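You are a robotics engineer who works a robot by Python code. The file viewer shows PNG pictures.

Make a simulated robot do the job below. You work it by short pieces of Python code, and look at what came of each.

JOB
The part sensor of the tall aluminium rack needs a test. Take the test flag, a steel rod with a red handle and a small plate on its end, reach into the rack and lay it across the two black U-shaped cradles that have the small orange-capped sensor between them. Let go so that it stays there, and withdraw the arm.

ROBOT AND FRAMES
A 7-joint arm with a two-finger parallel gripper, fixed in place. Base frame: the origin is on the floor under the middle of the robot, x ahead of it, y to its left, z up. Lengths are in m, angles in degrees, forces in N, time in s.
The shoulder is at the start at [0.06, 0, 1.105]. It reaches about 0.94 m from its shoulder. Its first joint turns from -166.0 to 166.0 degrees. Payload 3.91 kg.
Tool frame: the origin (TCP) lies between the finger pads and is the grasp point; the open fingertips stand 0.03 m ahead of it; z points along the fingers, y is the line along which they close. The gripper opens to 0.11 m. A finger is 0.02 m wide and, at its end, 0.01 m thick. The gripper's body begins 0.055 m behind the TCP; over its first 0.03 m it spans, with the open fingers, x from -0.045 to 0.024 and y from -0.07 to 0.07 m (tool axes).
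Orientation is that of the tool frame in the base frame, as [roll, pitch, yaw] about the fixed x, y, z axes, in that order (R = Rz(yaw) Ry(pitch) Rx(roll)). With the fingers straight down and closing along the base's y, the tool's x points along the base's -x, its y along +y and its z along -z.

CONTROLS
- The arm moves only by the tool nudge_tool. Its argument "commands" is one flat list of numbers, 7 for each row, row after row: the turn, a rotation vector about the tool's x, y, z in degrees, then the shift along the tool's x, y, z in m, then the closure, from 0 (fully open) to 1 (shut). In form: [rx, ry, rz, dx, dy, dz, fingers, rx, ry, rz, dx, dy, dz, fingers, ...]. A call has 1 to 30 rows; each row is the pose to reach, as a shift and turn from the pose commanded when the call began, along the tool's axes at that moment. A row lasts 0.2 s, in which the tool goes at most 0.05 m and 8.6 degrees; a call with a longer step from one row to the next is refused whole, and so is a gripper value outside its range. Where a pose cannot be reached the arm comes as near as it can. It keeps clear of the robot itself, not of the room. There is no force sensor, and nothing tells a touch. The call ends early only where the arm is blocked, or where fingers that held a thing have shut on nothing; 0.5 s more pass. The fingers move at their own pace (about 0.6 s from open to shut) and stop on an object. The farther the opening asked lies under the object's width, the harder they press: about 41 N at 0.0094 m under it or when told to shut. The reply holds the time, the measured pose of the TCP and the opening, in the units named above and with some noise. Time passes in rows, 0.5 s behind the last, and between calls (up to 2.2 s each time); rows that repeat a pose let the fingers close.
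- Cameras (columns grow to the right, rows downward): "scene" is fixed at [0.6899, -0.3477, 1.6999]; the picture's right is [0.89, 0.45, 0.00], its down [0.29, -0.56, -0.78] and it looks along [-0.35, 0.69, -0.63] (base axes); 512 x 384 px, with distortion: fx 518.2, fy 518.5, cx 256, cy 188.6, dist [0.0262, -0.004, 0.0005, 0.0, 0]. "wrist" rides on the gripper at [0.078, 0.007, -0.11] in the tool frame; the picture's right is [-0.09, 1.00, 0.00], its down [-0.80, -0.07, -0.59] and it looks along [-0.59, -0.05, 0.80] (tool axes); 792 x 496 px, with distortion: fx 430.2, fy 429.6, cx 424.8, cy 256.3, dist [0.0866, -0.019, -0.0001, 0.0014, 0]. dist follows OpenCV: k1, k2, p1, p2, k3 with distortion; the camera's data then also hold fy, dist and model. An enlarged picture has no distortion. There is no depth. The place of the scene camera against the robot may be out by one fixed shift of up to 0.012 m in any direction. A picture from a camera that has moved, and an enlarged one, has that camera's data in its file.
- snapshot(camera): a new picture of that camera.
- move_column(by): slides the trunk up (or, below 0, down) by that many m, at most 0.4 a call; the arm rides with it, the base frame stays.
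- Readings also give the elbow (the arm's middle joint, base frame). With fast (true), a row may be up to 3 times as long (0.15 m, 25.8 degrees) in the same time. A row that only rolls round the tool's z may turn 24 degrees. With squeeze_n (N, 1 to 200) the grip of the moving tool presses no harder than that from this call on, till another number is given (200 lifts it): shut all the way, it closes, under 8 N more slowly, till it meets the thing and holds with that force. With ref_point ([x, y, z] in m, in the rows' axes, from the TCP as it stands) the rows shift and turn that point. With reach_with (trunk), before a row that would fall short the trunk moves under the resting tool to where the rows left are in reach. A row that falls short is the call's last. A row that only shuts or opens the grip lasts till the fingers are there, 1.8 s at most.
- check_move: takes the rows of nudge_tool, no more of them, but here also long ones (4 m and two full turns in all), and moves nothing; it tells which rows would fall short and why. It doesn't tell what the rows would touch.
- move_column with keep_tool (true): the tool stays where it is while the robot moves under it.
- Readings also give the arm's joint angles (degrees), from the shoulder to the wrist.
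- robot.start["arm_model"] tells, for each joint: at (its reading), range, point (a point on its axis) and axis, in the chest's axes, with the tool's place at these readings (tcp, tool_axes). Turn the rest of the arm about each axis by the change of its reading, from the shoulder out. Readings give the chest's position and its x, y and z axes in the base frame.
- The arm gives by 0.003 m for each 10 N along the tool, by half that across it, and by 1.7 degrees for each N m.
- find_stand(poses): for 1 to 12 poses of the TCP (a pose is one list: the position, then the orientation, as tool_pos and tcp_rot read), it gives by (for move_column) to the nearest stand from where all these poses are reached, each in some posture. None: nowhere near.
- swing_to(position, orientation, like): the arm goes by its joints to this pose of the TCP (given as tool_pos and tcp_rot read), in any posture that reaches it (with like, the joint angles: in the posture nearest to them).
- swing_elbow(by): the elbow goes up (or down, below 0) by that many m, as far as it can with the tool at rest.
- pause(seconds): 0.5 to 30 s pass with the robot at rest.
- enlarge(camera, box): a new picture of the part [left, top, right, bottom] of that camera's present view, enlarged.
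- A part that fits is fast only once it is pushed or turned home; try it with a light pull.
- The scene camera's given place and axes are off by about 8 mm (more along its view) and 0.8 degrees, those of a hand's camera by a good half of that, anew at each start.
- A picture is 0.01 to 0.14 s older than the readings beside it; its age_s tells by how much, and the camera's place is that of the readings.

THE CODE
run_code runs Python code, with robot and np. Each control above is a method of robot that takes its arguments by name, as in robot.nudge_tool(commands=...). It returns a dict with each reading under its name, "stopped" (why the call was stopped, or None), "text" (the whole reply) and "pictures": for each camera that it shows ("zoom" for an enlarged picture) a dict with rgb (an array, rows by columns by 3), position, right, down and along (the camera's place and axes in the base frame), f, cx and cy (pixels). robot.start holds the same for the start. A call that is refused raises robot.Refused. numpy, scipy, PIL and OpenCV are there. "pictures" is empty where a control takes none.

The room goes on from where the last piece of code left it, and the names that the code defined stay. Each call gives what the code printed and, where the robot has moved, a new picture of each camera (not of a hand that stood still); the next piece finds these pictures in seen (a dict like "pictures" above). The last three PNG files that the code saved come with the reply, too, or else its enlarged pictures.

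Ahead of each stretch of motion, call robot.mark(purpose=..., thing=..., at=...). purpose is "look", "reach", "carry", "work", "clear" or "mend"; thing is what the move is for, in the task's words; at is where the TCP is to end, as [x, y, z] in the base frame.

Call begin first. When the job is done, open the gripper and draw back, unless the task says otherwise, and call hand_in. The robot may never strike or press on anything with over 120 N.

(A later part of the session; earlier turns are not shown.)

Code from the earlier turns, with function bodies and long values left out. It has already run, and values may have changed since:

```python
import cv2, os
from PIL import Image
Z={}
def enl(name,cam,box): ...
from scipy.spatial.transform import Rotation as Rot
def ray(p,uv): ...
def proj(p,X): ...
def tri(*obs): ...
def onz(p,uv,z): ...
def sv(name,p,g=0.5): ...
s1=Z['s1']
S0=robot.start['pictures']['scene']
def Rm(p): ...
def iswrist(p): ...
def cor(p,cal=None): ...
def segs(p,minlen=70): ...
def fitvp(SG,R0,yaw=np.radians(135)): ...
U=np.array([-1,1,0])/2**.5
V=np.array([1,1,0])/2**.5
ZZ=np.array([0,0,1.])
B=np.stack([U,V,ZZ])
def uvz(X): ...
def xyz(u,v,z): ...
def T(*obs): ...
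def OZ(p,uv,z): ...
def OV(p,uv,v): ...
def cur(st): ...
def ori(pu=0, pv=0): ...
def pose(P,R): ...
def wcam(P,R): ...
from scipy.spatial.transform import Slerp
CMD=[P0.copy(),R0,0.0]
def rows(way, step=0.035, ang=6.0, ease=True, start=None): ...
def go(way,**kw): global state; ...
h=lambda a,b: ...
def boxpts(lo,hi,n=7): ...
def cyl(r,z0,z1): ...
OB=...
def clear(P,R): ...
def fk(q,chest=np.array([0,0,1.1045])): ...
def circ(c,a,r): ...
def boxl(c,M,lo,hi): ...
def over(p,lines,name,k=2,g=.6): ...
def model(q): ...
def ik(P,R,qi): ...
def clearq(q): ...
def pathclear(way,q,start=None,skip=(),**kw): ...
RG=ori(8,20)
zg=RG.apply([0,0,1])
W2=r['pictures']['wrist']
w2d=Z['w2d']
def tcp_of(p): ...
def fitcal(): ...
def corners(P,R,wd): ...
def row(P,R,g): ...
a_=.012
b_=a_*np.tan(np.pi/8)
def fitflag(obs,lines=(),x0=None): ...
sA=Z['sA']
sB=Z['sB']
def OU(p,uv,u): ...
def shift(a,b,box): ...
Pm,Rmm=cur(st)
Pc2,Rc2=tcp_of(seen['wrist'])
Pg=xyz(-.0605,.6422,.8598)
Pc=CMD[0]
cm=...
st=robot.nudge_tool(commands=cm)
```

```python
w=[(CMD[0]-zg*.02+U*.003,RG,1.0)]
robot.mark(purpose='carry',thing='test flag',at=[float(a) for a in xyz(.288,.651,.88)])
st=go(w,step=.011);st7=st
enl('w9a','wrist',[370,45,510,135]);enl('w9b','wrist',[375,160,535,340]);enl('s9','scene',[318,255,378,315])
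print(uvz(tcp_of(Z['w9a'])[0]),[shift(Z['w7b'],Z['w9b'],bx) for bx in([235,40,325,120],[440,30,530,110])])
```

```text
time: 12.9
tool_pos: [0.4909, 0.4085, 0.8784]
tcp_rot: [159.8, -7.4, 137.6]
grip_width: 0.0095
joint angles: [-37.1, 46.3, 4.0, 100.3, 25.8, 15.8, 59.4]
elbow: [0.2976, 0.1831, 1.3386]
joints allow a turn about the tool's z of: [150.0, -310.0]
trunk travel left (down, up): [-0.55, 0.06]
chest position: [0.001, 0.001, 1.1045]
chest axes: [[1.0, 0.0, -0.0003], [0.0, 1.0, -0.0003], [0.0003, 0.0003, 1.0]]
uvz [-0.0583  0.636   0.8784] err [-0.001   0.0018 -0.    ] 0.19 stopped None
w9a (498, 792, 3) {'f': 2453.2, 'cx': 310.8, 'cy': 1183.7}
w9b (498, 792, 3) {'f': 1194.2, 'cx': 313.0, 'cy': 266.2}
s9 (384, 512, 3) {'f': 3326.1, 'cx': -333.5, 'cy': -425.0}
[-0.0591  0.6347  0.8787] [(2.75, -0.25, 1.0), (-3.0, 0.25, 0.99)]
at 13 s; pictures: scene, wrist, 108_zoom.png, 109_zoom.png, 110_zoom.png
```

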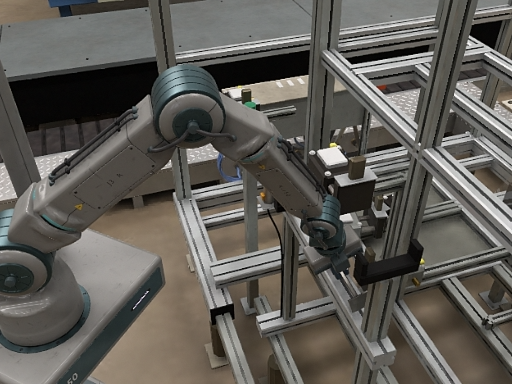

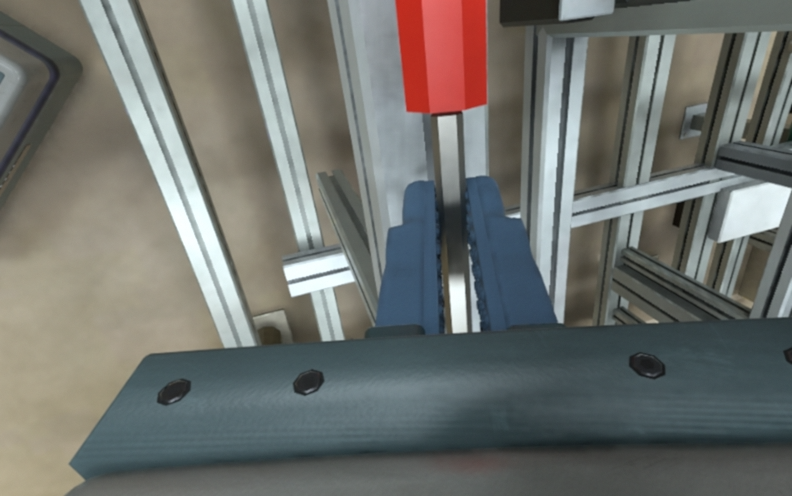

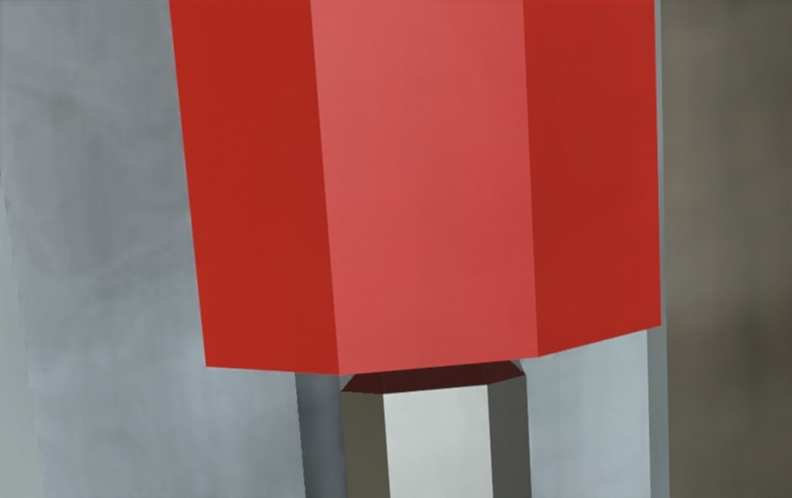

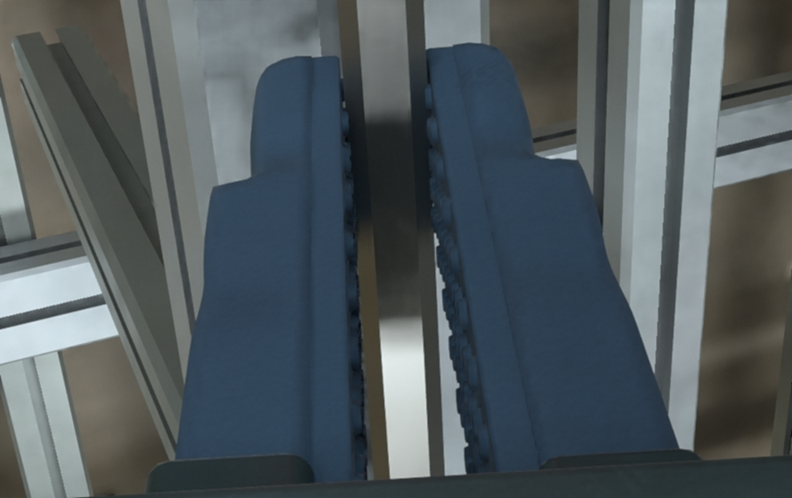

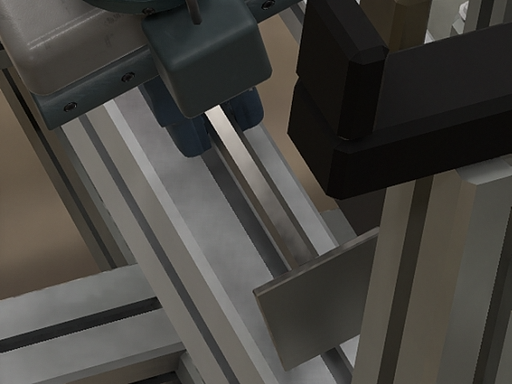

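```python
w9a=Z['w9a'];s9=Z['s9']
x9=fitflag([(w9a,(206,366),[0,-a_,b_]),(w9a,(340,375),[0,-b_,a_]),(w9a,(539,357),[0,b_,a_]),(w9a,(661,325),[0,a_,b_]),
(s9,(255,292),[-.1325,-.0225,.031]),(s9,(283,372),[-.1325,-.0225,-.012])],
[(w9a,(169,1),[0,-a_,b_]),(w9a,(654,1),[0,a_,b_])])
Pn,Rn=tcp_of(w9a)
Mf=Rn.inv().as_matrix()@B.T@Rot.from_rotvec(x9[3:]).as_matrix();of=Rn.inv().apply(B.T@x9[:3]-Pn);print(of,Mf.round(3))
def flagl(P,R):
    c=P+R.apply(of);M=R.as_matrix()@Mf
    return boxl(c,M,[0,-.012,-.012],[.11,.012,.012])+boxl(c,M,[-.13,-.005,-.005],[0,.005,.005])+boxl(c,M,[-.1325,-.0225,-.012],[-.1295,.0225,.031])
_model=model
def model(q):
    o=_model(q);P,R,_,_=fk(q);o['flag']=flagl(P,R);return o
OB.pop('plate');OB['A']=([.2055,.59,.824],[.2345,.712,.848]);OB['B']=([.406,.59,.824],[.435,.712,.848])
for k in('Ap','Bp'): OB[k][0][1]=.59;OB[k][1][1]=.605
for k in('Af','Bf'): OB[k][0][1]=.696;OB[k][1][1]=.712
def toolfor(u,v,z,pitch):
    Mw=B.T@Rot.from_rotvec([0,-np.radians(pitch),0]).as_matrix()
    R=Rot.from_matrix(Mw@Mf.T);return xyz(u,v,z)-R.apply(of),R
PP,RP=toolfor(.329,.651,.8565,2.0);print(uvz(PP),uvz(RP.apply([0,0,1])),uvz(PP+RP.apply(of+Mf@[.11,0,0])))
def sl(t): return Slerp([0,1],Rot.concatenate([RG,RP]))(t)
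w=[(xyz(-.045,.585,.915),RG,1),(xyz(.02,.553,.955),RG,1),(xyz(.17,.56,.962),sl(.25),1),(xyz(.255,.61,.958),sl(.7),1),(PP+ZZ*.062-U*.004-V*.005,sl(.96),1),(PP+ZZ*.022,RP,1)]
qq=pathclear(w,np.array(st7['joint angles']),step=.03);print(qq)
rw=rows(w,step=.03)
print(robot.check_move(commands=rw+row(PP,RP,1))['text'])
Image.fromarray(np.zeros((8,8,3),np.uint8)).save('n.png')
```

```text
cost 5.32 [-0.02    0.6427  0.8571] [18.9  0.6  0.4]
[ 3.55968312e-02 -2.67479537e-05  2.81505042e-02] [[ 0.989 -0.002  0.147]
 [-0.001  1.     0.019]
 [ 0.147  0.019 -0.989]]
[0.2889 0.6505 0.8777] [ 0.1813  0.0194 -0.9832] [0.4389 0.651  0.8603]
[-0.0592  0.622   0.887 ] [(0.015, 'post', 'flag'), (0.019, 'block', 'hous')]
[-0.0523  0.5984  0.9035] [(0.01, 'block', 'hous'), (0.022, 'post', 'flag')]
[-0.0419  0.5811  0.9191] [(0.014, 'block', 'hous'), (0.034, 'post', 'flag')]
[-0.0224  0.5661  0.9363] [(0.025, 'block', 'hous'), (0.057, 'post', 'flag')]
[0.0035 0.5553 0.9507] [(0.035, 'block', 'hous'), (0.064, 'Ap', 'flag')]
[0.0293 0.553  0.9559] [(0.037, 'block', 'hous'), (0.05, 'Ap', 'flag')]
[0.0568 0.5535 0.9581] [(0.035, 'block', 'hous'), (0.044, 'Ap', 'flag')]
[0.0862 0.5545 0.9599] [(0.033, 'block', 'hous'), (0.046, 'Ap', 'flag')]
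[0.1162 0.5559 0.9611] [(0.031, 'block', 'hous'), (0.047, 'Ap', 'flag')]
[0.1455 0.5579 0.9618] [(0.028, 'block', 'hous'), (0.047, 'Ap', 'flag')]
[0.1729 0.5604 0.962 ] [(0.025, 'block', 'hous'), (0.046, 'Ap', 'flag')]
[0.1994 0.5693 0.9616] [(0.035, 'block', 'hous'), (0.044, 'Ap', 'flag')]
[0.2249 0.5854 0.9605] [(0.037, 'block', 'flag'), (0.047, 'Ap', 'flag')]
[0.248  0.604  0.9587] [(0.04, 'Bp', 'flag'), (0.041, 'block', 'flag')]
[0.2689 0.6249 0.954 ] [(0.038, 'Bp', 'flag'), (0.039, 'Ap', 'flag')]
[0.2844 0.6449 0.941 ] [(0.025, 'green', 'flag'), (0.027, 'Ap', 'flag')]
[0.2883 0.6498 0.917 ] [(0.021, 'green', 'flag'), (0.024, 'Af', 'flag')]
[0.2889 0.6505 0.8997] [(0.015, 'A', 'flag'), (0.021, 'B', 'flag')]
[-76.09828835  62.37743849 -10.85204238  59.21454035  22.65041654
  55.15999205 104.02994789]
every row is in reach
at 13 s; pictures: scene, wrist, n.png
```

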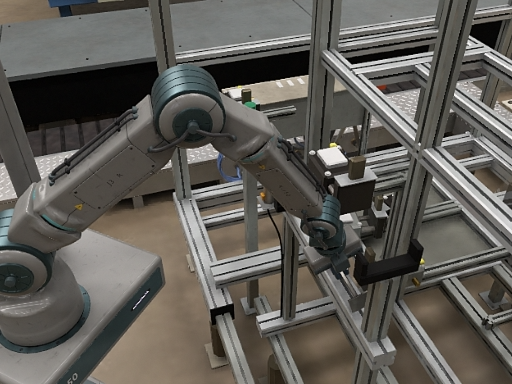

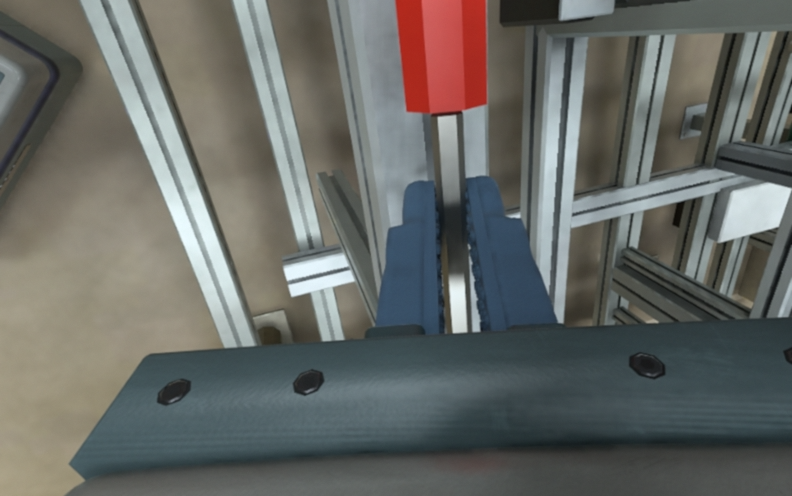

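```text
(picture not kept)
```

```python
def line_u(*obs):
    A=[];b=[]
    for p,uv in obs:
        o,d=ray(cor(p),uv);n=np.cross(d,U);n/=np.linalg.norm(n);A.append([n@V,n[2]]);b.append(n@o)
    return np.linalg.lstsq(np.array(A),np.array(b),rcond=None)[0]
vz=line_u((w2d,(735,250)),(s1,h(625,195)));print('inner rail groove',vz,line_u((w2d,(735,250)),(W2,(552,100))))
print('upright left edge',[OV(sB,h(895,350),v) for v in(.70,.72,vz[0]-.025)])
print('bar',OV(S0,(335,62),vz[0]-.025),OV(S0,(412,150),vz[0]-.025))
w=[(xyz(-.048,.58,.897),RG,1),(xyz(.015,.548,.945),RG,1),(xyz(.17,.555,.96),sl(.25),1),(xyz(.255,.608,.957),sl(.7),1),(PP+ZZ*.062-U*.005-V*.005,sl(.96),1),(PP+ZZ*.024-U*.002,RP,1)]
qq=pathclear(w,np.array(st7['joint angles']),step=.03)
over(Z['s2'],sum(model(qq).values(),[]),'a.png',3)
```

```text
inner rail groove [0.84157848 0.63753899] [0.26597188 1.48613347]
upright left edge [array([0.2991, 0.7   , 0.9413]), array([0.3434, 0.72  , 0.9085]), array([0.5573, 0.8166, 0.7497])]
bar [0.3955 0.8166 1.1268] [0.013  0.8166 1.0959]
[-0.0593  0.6192  0.8818] [(0.015, 'post', 'flag'), (0.02, 'block', 'hous')]
[-0.053   0.5913  0.8908] [(0.018, 'block', 'hous'), (0.022, 'post', 'flag')]
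[-0.0429  0.5732  0.903 ] [(0.026, 'block', 'hous'), (0.036, 'post', 'flag')]
[-0.0233  0.5588  0.9222] [(0.033, 'block', 'hous'), (0.06, 'post', 'flag')]
[0.0016 0.5495 0.9399] [(0.04, 'block', 'hous'), (0.062, 'Ap', 'flag')]
[0.0266 0.548  0.9473] [(0.041, 'block', 'hous'), (0.047, 'Ap', 'flag')]
[0.0541 0.5485 0.9517] [(0.04, 'Ap', 'flag'), (0.04, 'block', 'hous')]
[0.0838 0.5495 0.9552] [(0.038, 'block', 'hous'), (0.043, 'Ap', 'flag')]
[0.1142 0.5509 0.9579] [(0.036, 'block', 'hous'), (0.045, 'Ap', 'flag')]
[0.1439 0.5528 0.9595] [(0.033, 'block', 'hous'), (0.046, 'Ap', 'flag')]
[0.1715 0.5552 0.96  ] [(0.03, 'block', 'hous'), (0.046, 'Ap', 'flag')]
[0.198  0.564  0.9597] [(0.038, 'block', 'hous'), (0.043, 'Ap', 'flag')]
[0.2235 0.5806 0.959 ] [(0.041, 'block', 'flag'), (0.046, 'Ap', 'flag')]
[0.2465 0.6001 0.9577] [(0.039, 'Bp', 'flag'), (0.041, 'block', 'flag')]
[0.267  0.6216 0.954 ] [(0.037, 'Bp', 'flag'), (0.04, 'Ap', 'flag')]
[0.2829 0.644  0.9422] [(0.027, 'green', 'flag'), (0.028, 'Ap', 'flag')]
[0.2864 0.6497 0.9191] [(0.023, 'green', 'flag'), (0.024, 'Af', 'flag')]
[0.2869 0.6505 0.9017] [(0.018, 'A', 'flag'), (0.023, 'B', 'flag')]
at 13 s; pictures: a.png
```

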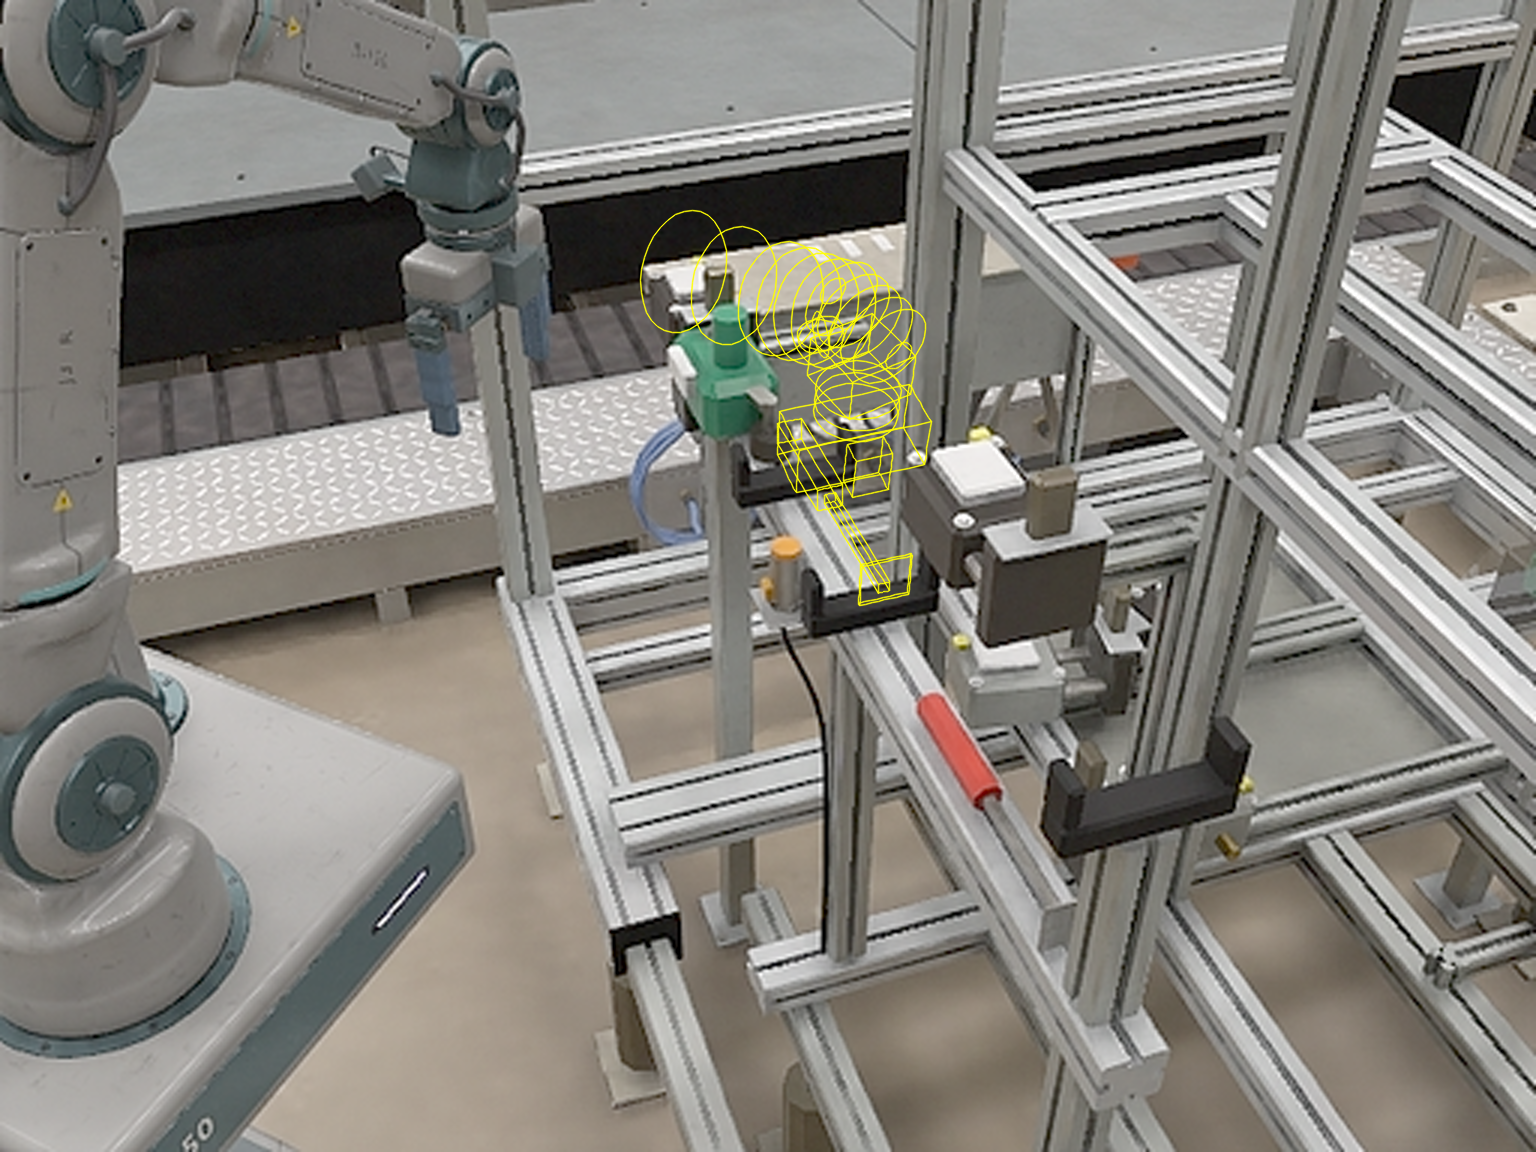

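```python
robot.mark(purpose='carry',thing='test flag',at=[float(a) for a in PP])
st=go(w,step=.03);st8=st
enl('w10a','wrist',[370,45,510,135]);enl('w10b','wrist',[300,200,620,345]);enl('s10','scene',[245,130,345,220])
print(uvz(tcp_of(Z['w10a'])[0]),uvz(CMD[0]),clearq(np.array(st['joint angles']))[:5])
```

```text
time: 17.0
tool_pos: [0.2581, 0.6642, 0.9015]
tcp_rot: [178.8, -10.6, 135.0]
grip_width: 0.0095
joint angles: [-76.6, 62.0, -12.3, 59.9, 24.4, 55.1, 103.0]
elbow: [0.1507, 0.3413, 1.2519]
joints allow a turn about the tool's z of: [80.0, -310.0]
trunk travel left (down, up): [-0.55, 0.06]
chest position: [0.0007, 0.0011, 1.1045]
chest axes: [[1.0, 0.0, 0.0], [0.0, 1.0, -0.0004], [0.0, 0.0004, 1.0]]
uvz [0.2872 0.6522 0.9015] err [ 0.001   0.0013 -0.0002] 0.21 stopped None
w10a (498, 792, 3) {'f': 2453.2, 'cx': 310.8, 'cy': 1183.7}
w10b (498, 792, 3) {'f': 1079.0, 'cx': 311.1, 'cy': 208.7}
s10 (384, 512, 3) {'f': 2213.4, 'cx': 89.6, 'cy': 249.8}
[0.2865 0.6508 0.9015] [0.2869 0.6505 0.9017] [(0.018, 'A', 'flag'), (0.023, 'green', 'flag'), (0.024, 'Af', 'flag'), (0.024, 'B', 'flag'), (0.025, 'Ap', 'flag')]
at 17 s; pictures: scene, wrist, 115_zoom.png, 116_zoom.png, 117_zoom.png
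```

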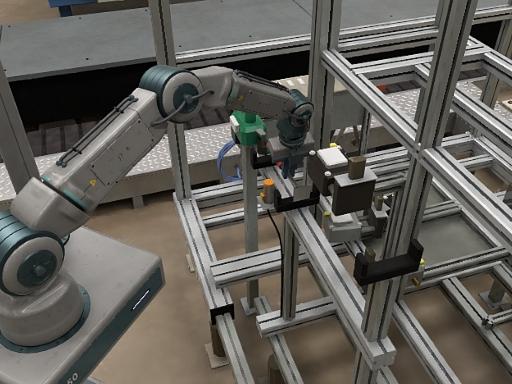

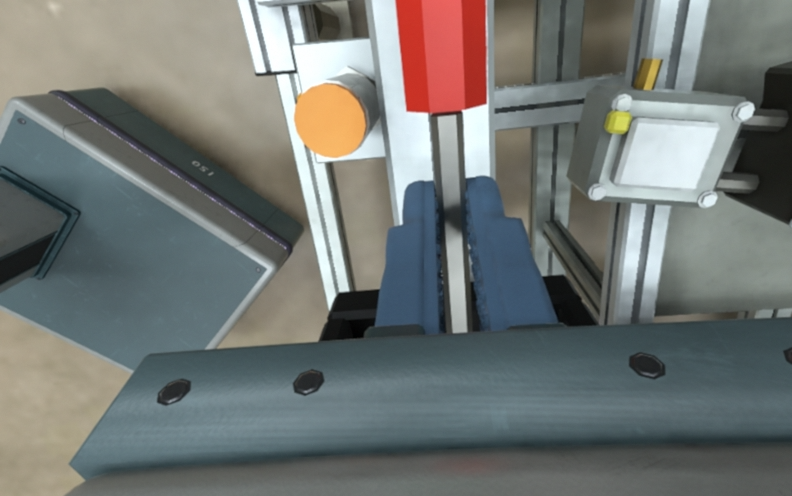

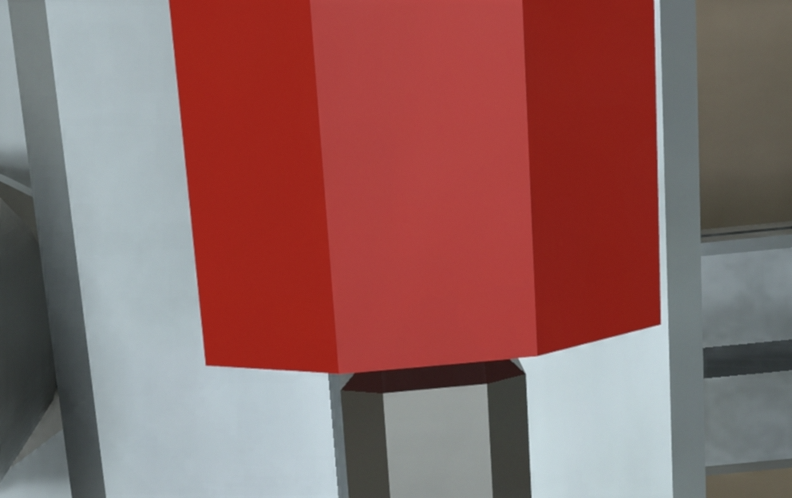

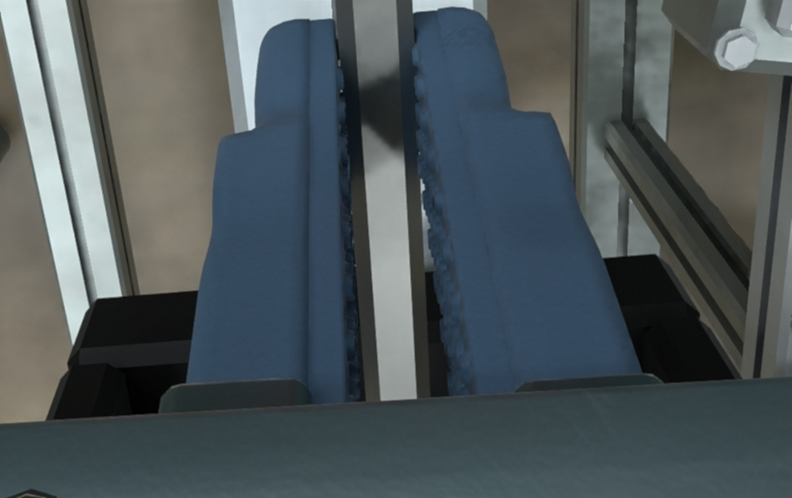

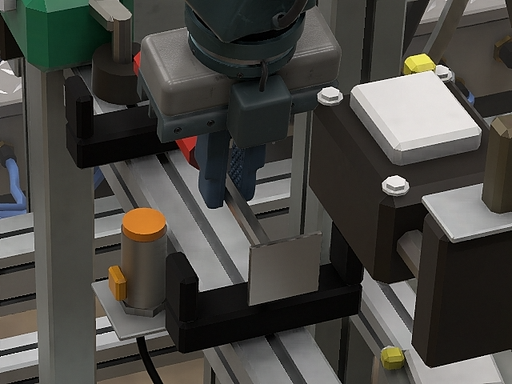

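```python
w10b=Z['w10b'];s10=Z['s10']
enl('s10b','scene',[270,165,325,215])
Pn,Rn=tcp_of(w10b)
print('A inner bottom',OZ(w10b,(97,299),.824),OZ(w10b,(656,254),.824))
print('A inner chamfer',[OU(w10b,(130,v),.2335) for v in(345,364)])
print('cap',T((s10,(144,221)),(seen['wrist'],(330,120))),'plate',T((sA,(40,188)),(seen['wrist'],(294,44))))
c=Pn+Rn.apply(of);M=Rn.as_matrix()@Mf
pl=np.array([c+M@[-.1325,sv_*.0225,zz] for zz in(.031,-.012) for sv_ in(-1,1)])
print([uvz(p) for p in pl]);print(proj(cor(Z['s10b']),pl)*2+.5)
sv('a.png',Z['s10b'],.5);sv('b.png',w10b,.5)
over(s10,flagl(Pn,Rn),'c.png')
```

```text
s10b (384, 512, 3) {'f': 3978.2, 'cx': -62.5, 'cy': 181.3}
A inner bottom [0.2325 0.591  0.824 ] [0.2321 0.708  0.824 ]
A inner chamfer [array([0.2335, 0.6014, 0.845 ]), array([0.2335, 0.6024, 0.8517])]
cap (array([0.3205, 0.6072, 0.8403]), [0.0008, 0.0008]) plate (array([0.35  , 0.5812, 0.7729]), [0.0004, 0.0004])
[array([0.1933, 0.6282, 0.9064]), array([0.193 , 0.6732, 0.9065]), array([0.1949, 0.6283, 0.8634]), array([0.1946, 0.6733, 0.8635])]
[[450.06120115 364.4602446 ]
 [706.28218576 308.82514085]
 [438.50678873 560.86587572]
 [689.44301169 504.85052344]]
at 17 s; pictures: a.png, b.png, c.png
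```

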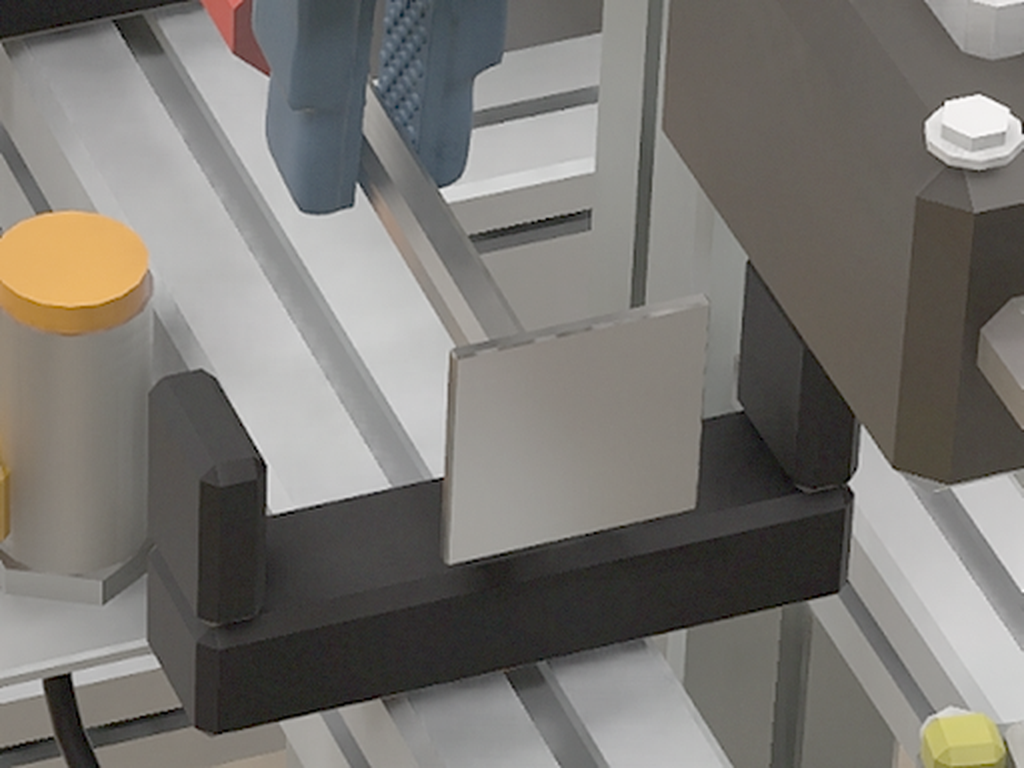

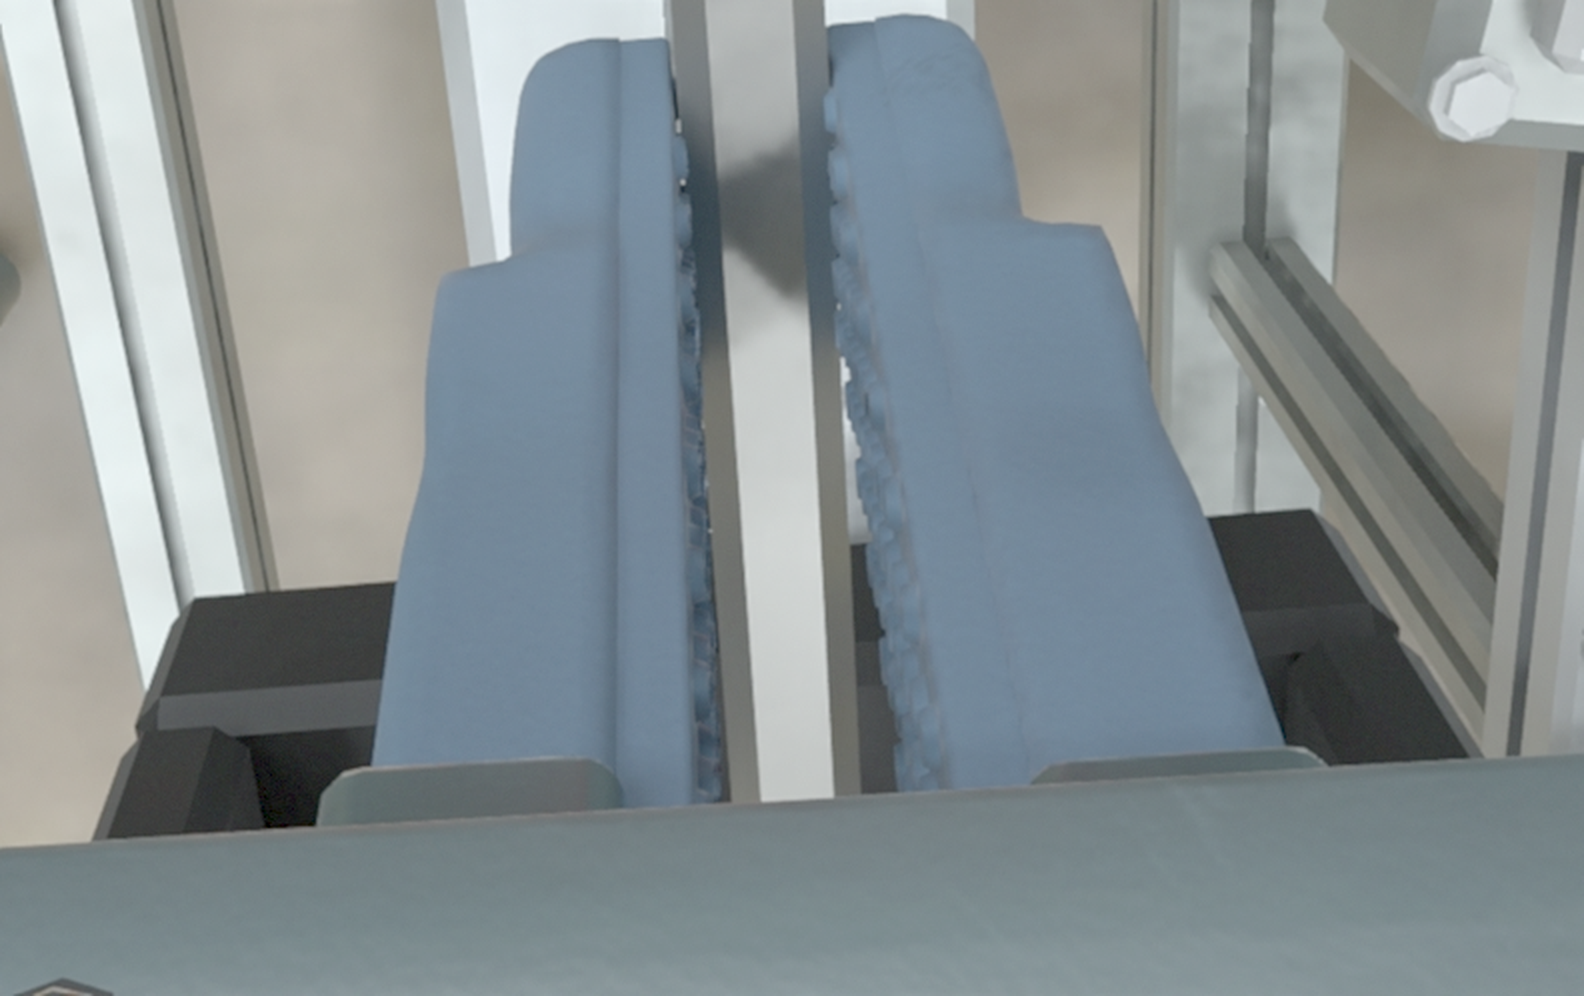

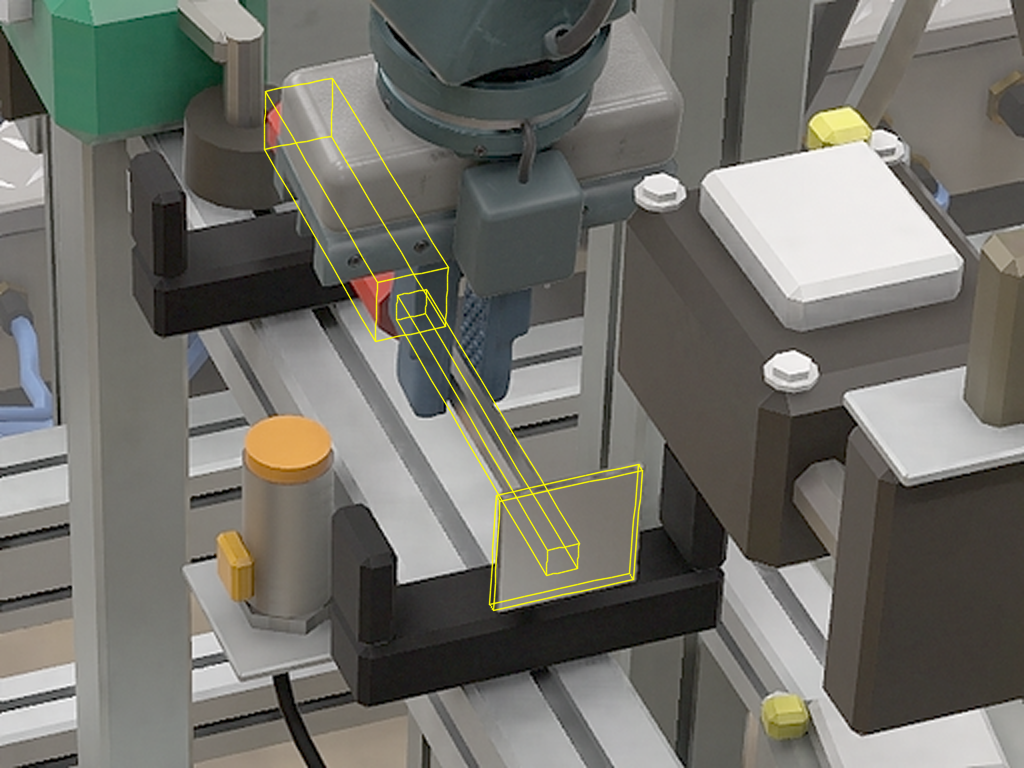

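```python
Pt=PP-ZZ*.0007-V*.0005-U*.0005
Pc=CMD[0]
robot.mark(purpose='carry',thing='test flag',at=[float(a) for a in Pt])
st=robot.nudge_tool(commands=sum([row(Pc+(Pt-Pc)*t,RP,1) for t in(.3,.65,.88,1)],[]));CMD[:]=[Pt,RP,1.0];st9=st
print(st['text'])
enl('w11a','wrist',[370,45,510,135]);enl('s11','scene',[245,130,345,220]);enl('s11b','scene',[270,165,325,215])
Pn,Rn=tcp_of(Z['w11a']);print(uvz(Pn),uvz(Pt),np.degrees((RP.inv()*Rn).as_rotvec()))
sv('a.png',Z['s11b'],.5);sv('b.png',Z['s11'],.5);Image.fromarray(Z['w11a']['rgb']).save('c.png')
```

```text
time: 18.1
tool_pos: [0.2551, 0.6644, 0.8804]
tcp_rot: [178.7, -11.1, 135.0]
grip_width: 0.0095
joint angles: [-76.3, 64.0, -11.6, 59.5, 24.9, 53.3, 102.5]
elbow: [0.1518, 0.3459, 1.2361]
joints allow a turn about the tool's z of: [80.0, -310.0]
trunk travel left (down, up): [-0.55, 0.06]
chest position: [0.0007, 0.0005, 1.1047]
chest axes: [[1.0, -0.0002, 0.0], [0.0002, 1.0, 0.0002], [0.0, -0.0002, 1.0]]
w11a (498, 792, 3) {'f': 2453.2, 'cx': 310.8, 'cy': 1183.7}
s11 (384, 512, 3) {'f': 2213.4, 'cx': 89.6, 'cy': 249.8}
s11b (384, 512, 3) {'f': 3978.2, 'cx': -62.5, 'cy': 181.3}
[0.2882 0.6508 0.8801] [0.2884 0.65   0.877 ] [-0.27016806  0.73572201  0.37761043]
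at 18 s; pictures: scene, wrist, a.png, b.png, c.png
```

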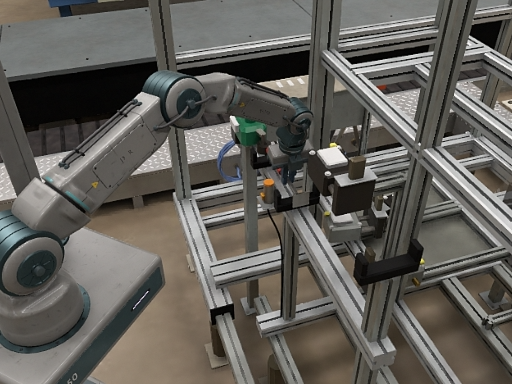

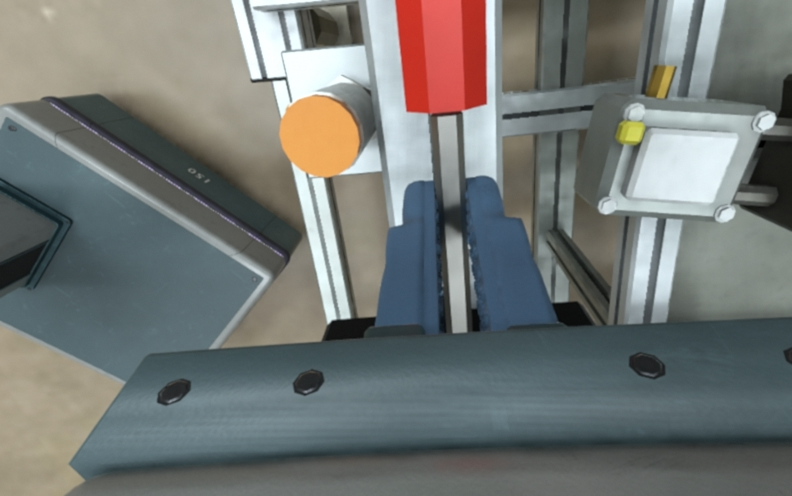

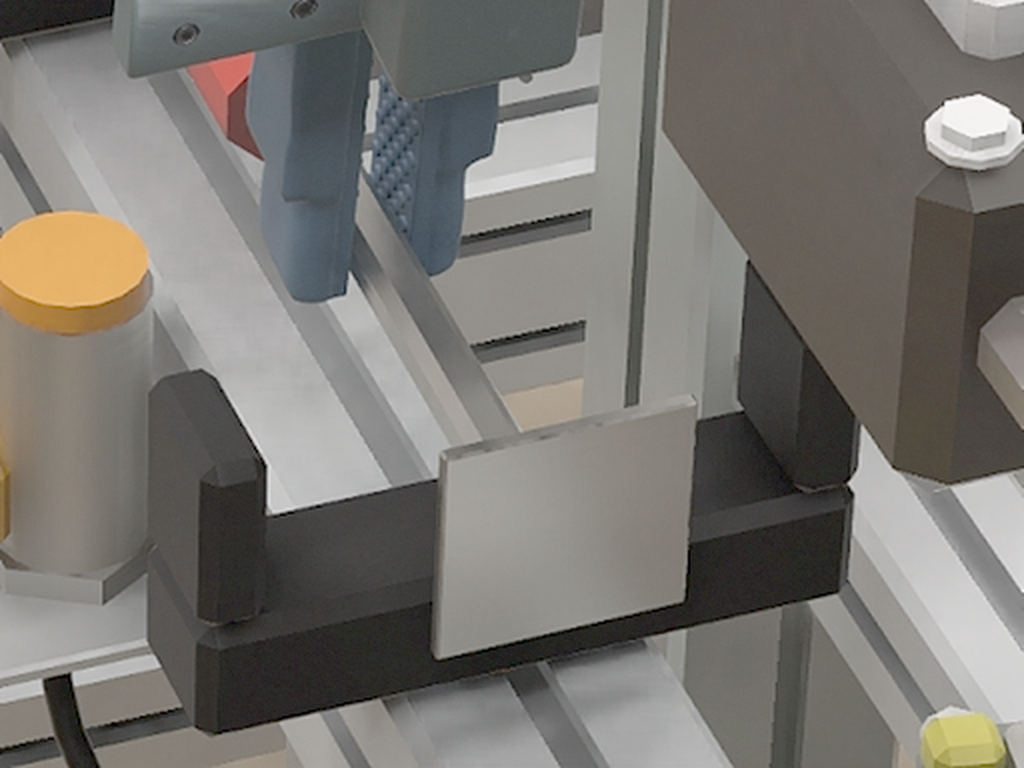

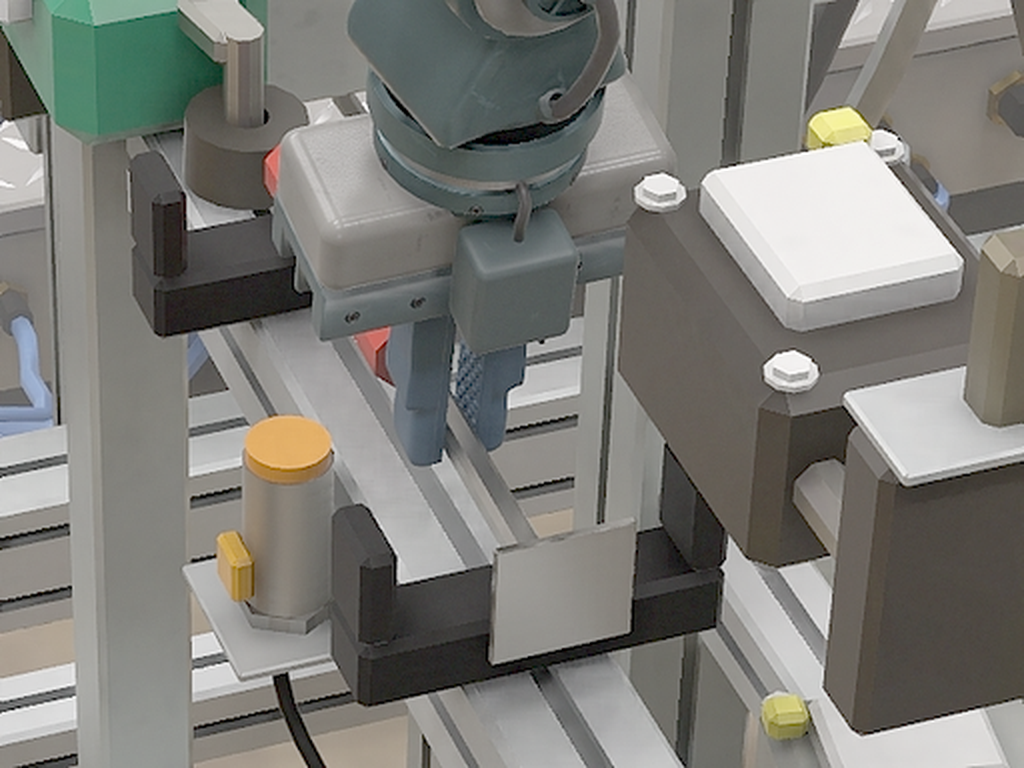

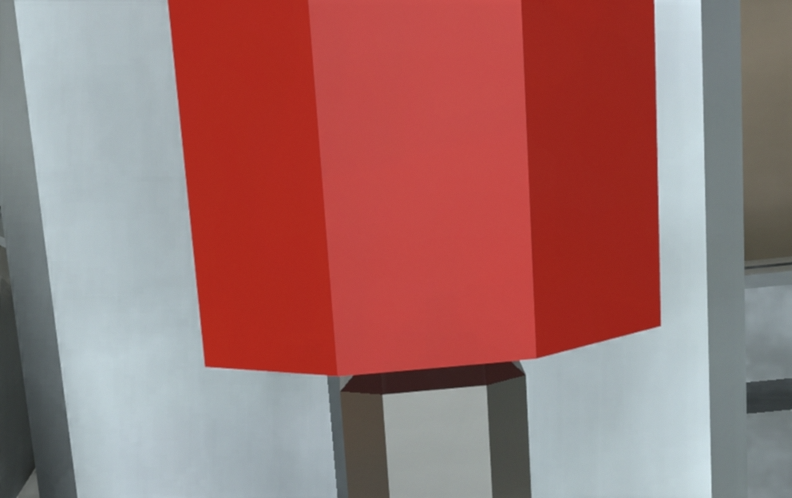

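```python
model=_model
w=[(Pt+ZZ*.06-U*.003,RP,.66),(xyz(.282,.59,1.0),RP,.4),(xyz(.275,.37,1.11),ori(0,0),0.0)]
s_=[Pt,RP,.7]
pathclear(w,np.array(st9['joint angles']),start=s_)
cm=[0,0,0,0,0,0,.7]+rows(w,start=s_)
ck=robot.check_move(commands=cm)['text'];print(ck)
if ck.startswith('every'):
    robot.mark(purpose='clear',thing='test flag',at=[float(a) for a in w[-1][0]])
    st=robot.nudge_tool(commands=cm);CMD[:]=list(w[-1]);print(st['text'])
    enl('s12','scene',[240,130,340,220]);sv('a.png',Z['s12'],.6)
    Pq,Rq=toolfor(.3285,.6505,.858,2.0);over(Z['s12'],flagl(Pq,Rq),'b.png')
```

```text
[0.2875 0.65   0.8949] [(0.06, 'Ap', 'hous'), (0.062, 'Af', 'hous')]
[0.2859 0.65   0.9274] [(0.064, 'block', 'fore'), (0.091, 'Ap', 'hous')]
[0.2845 0.6437 0.955 ] [(0.069, 'block', 'fore'), (0.118, 'Ap', 'hous')]
[0.2832 0.6186 0.9794] [(0.075, 'block', 'drum'), (0.142, 'Ap', 'box')]
[0.282  0.5898 1.0002] [(0.089, 'block', 'drum'), (0.163, 'Ap', 'box')]
[0.2809 0.5643 1.0187] [(0.101, 'block', 'box'), (0.183, 'Ap', 'box')]
[0.2798 0.5377 1.0366] [(0.115, 'block', 'hous'), (0.203, 'Ap', 'hous')]
[0.2788 0.5101 1.0534] [(0.128, 'block', 'hous'), (0.222, 'Ap', 'hous')]
[0.2779 0.4812 1.069 ] [(0.145, 'block', 'hous'), (0.242, 'Ap', 'hous')]
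[0.2769 0.4511 1.0831] [(0.167, 'block', 'hous'), (0.264, 'Ap', 'hous')]
[0.2761 0.4197 1.0954] [(0.191, 'block', 'hous'), (0.287, 'Ap', 'hous')]
[0.2753 0.3869 1.1057] [(0.218, 'block', 'hous'), (0.311, 'Ap', 'hous')]
[0.275 0.37  1.11 ] [(0.233, 'block', 'hous'), (0.323, 'Ap', 'hous')]
every row is in reach
time: 21.5
tool_pos: [0.0682, 0.4566, 1.1075]
tcp_rot: [179.9, -0.1, 135.0]
grip_width: 0.1101
joint angles: [-103.9, 15.9, -17.9, 105.7, 5.6, 59.1, 128.8]
elbow: [0.0373, 0.1363, 1.4613]
joints allow a turn about the tool's z of: [50.0, -360.0]
trunk travel left (down, up): [-0.55, 0.06]
chest position: [0.0006, 0.0009, 1.1045]
chest axes: [[1.0, 0.0, 0.0001], [0.0, 1.0, -0.0002], [-0.0001, 0.0002, 1.0]]
s12 (384, 512, 3) {'f': 2213.4, 'cx': 110.9, 'cy': 249.8}
at 22 s; pictures: scene, wrist, a.png, b.png
```

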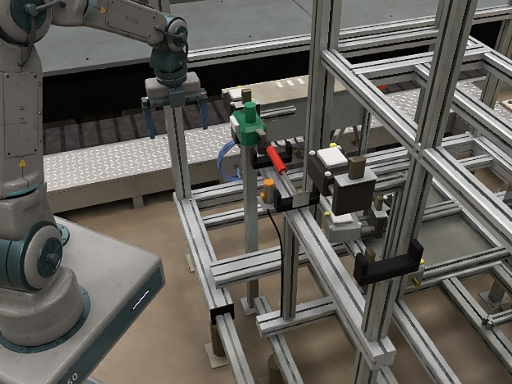

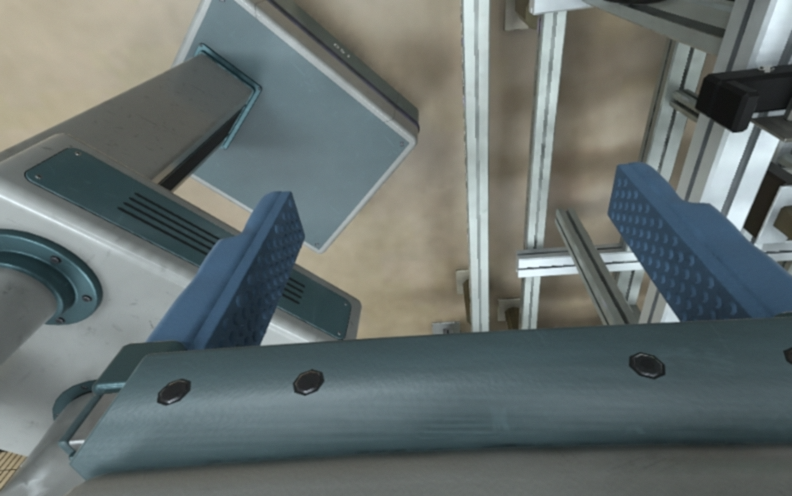

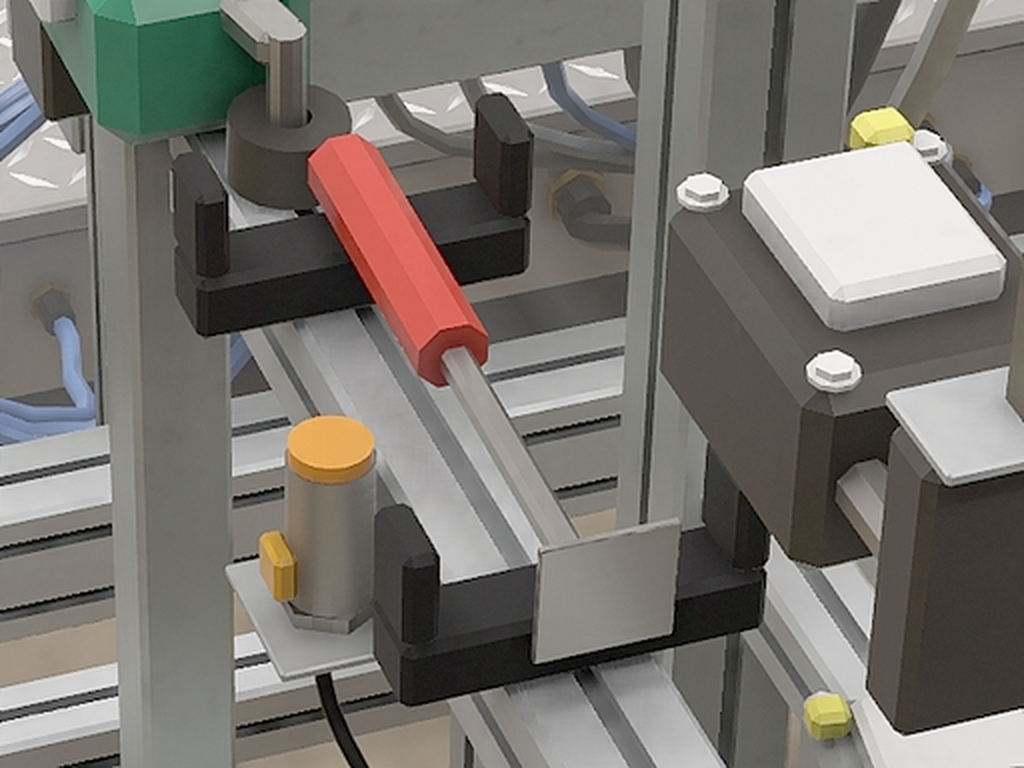

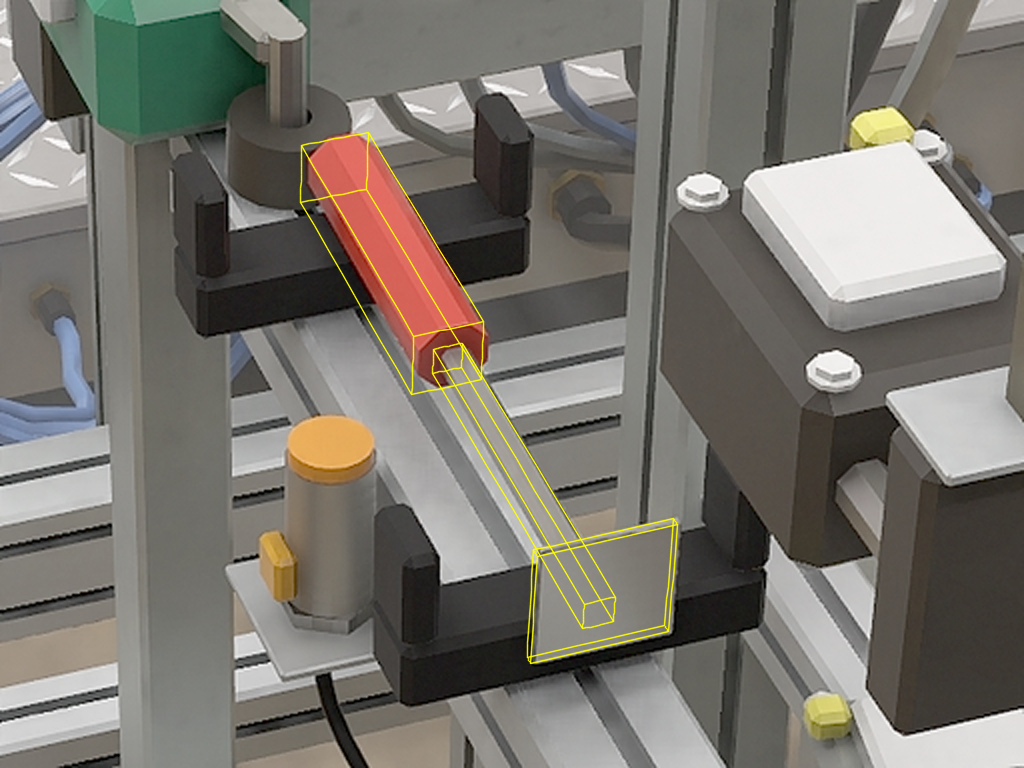

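Request:
hand_in()

```text
Handed in.
```

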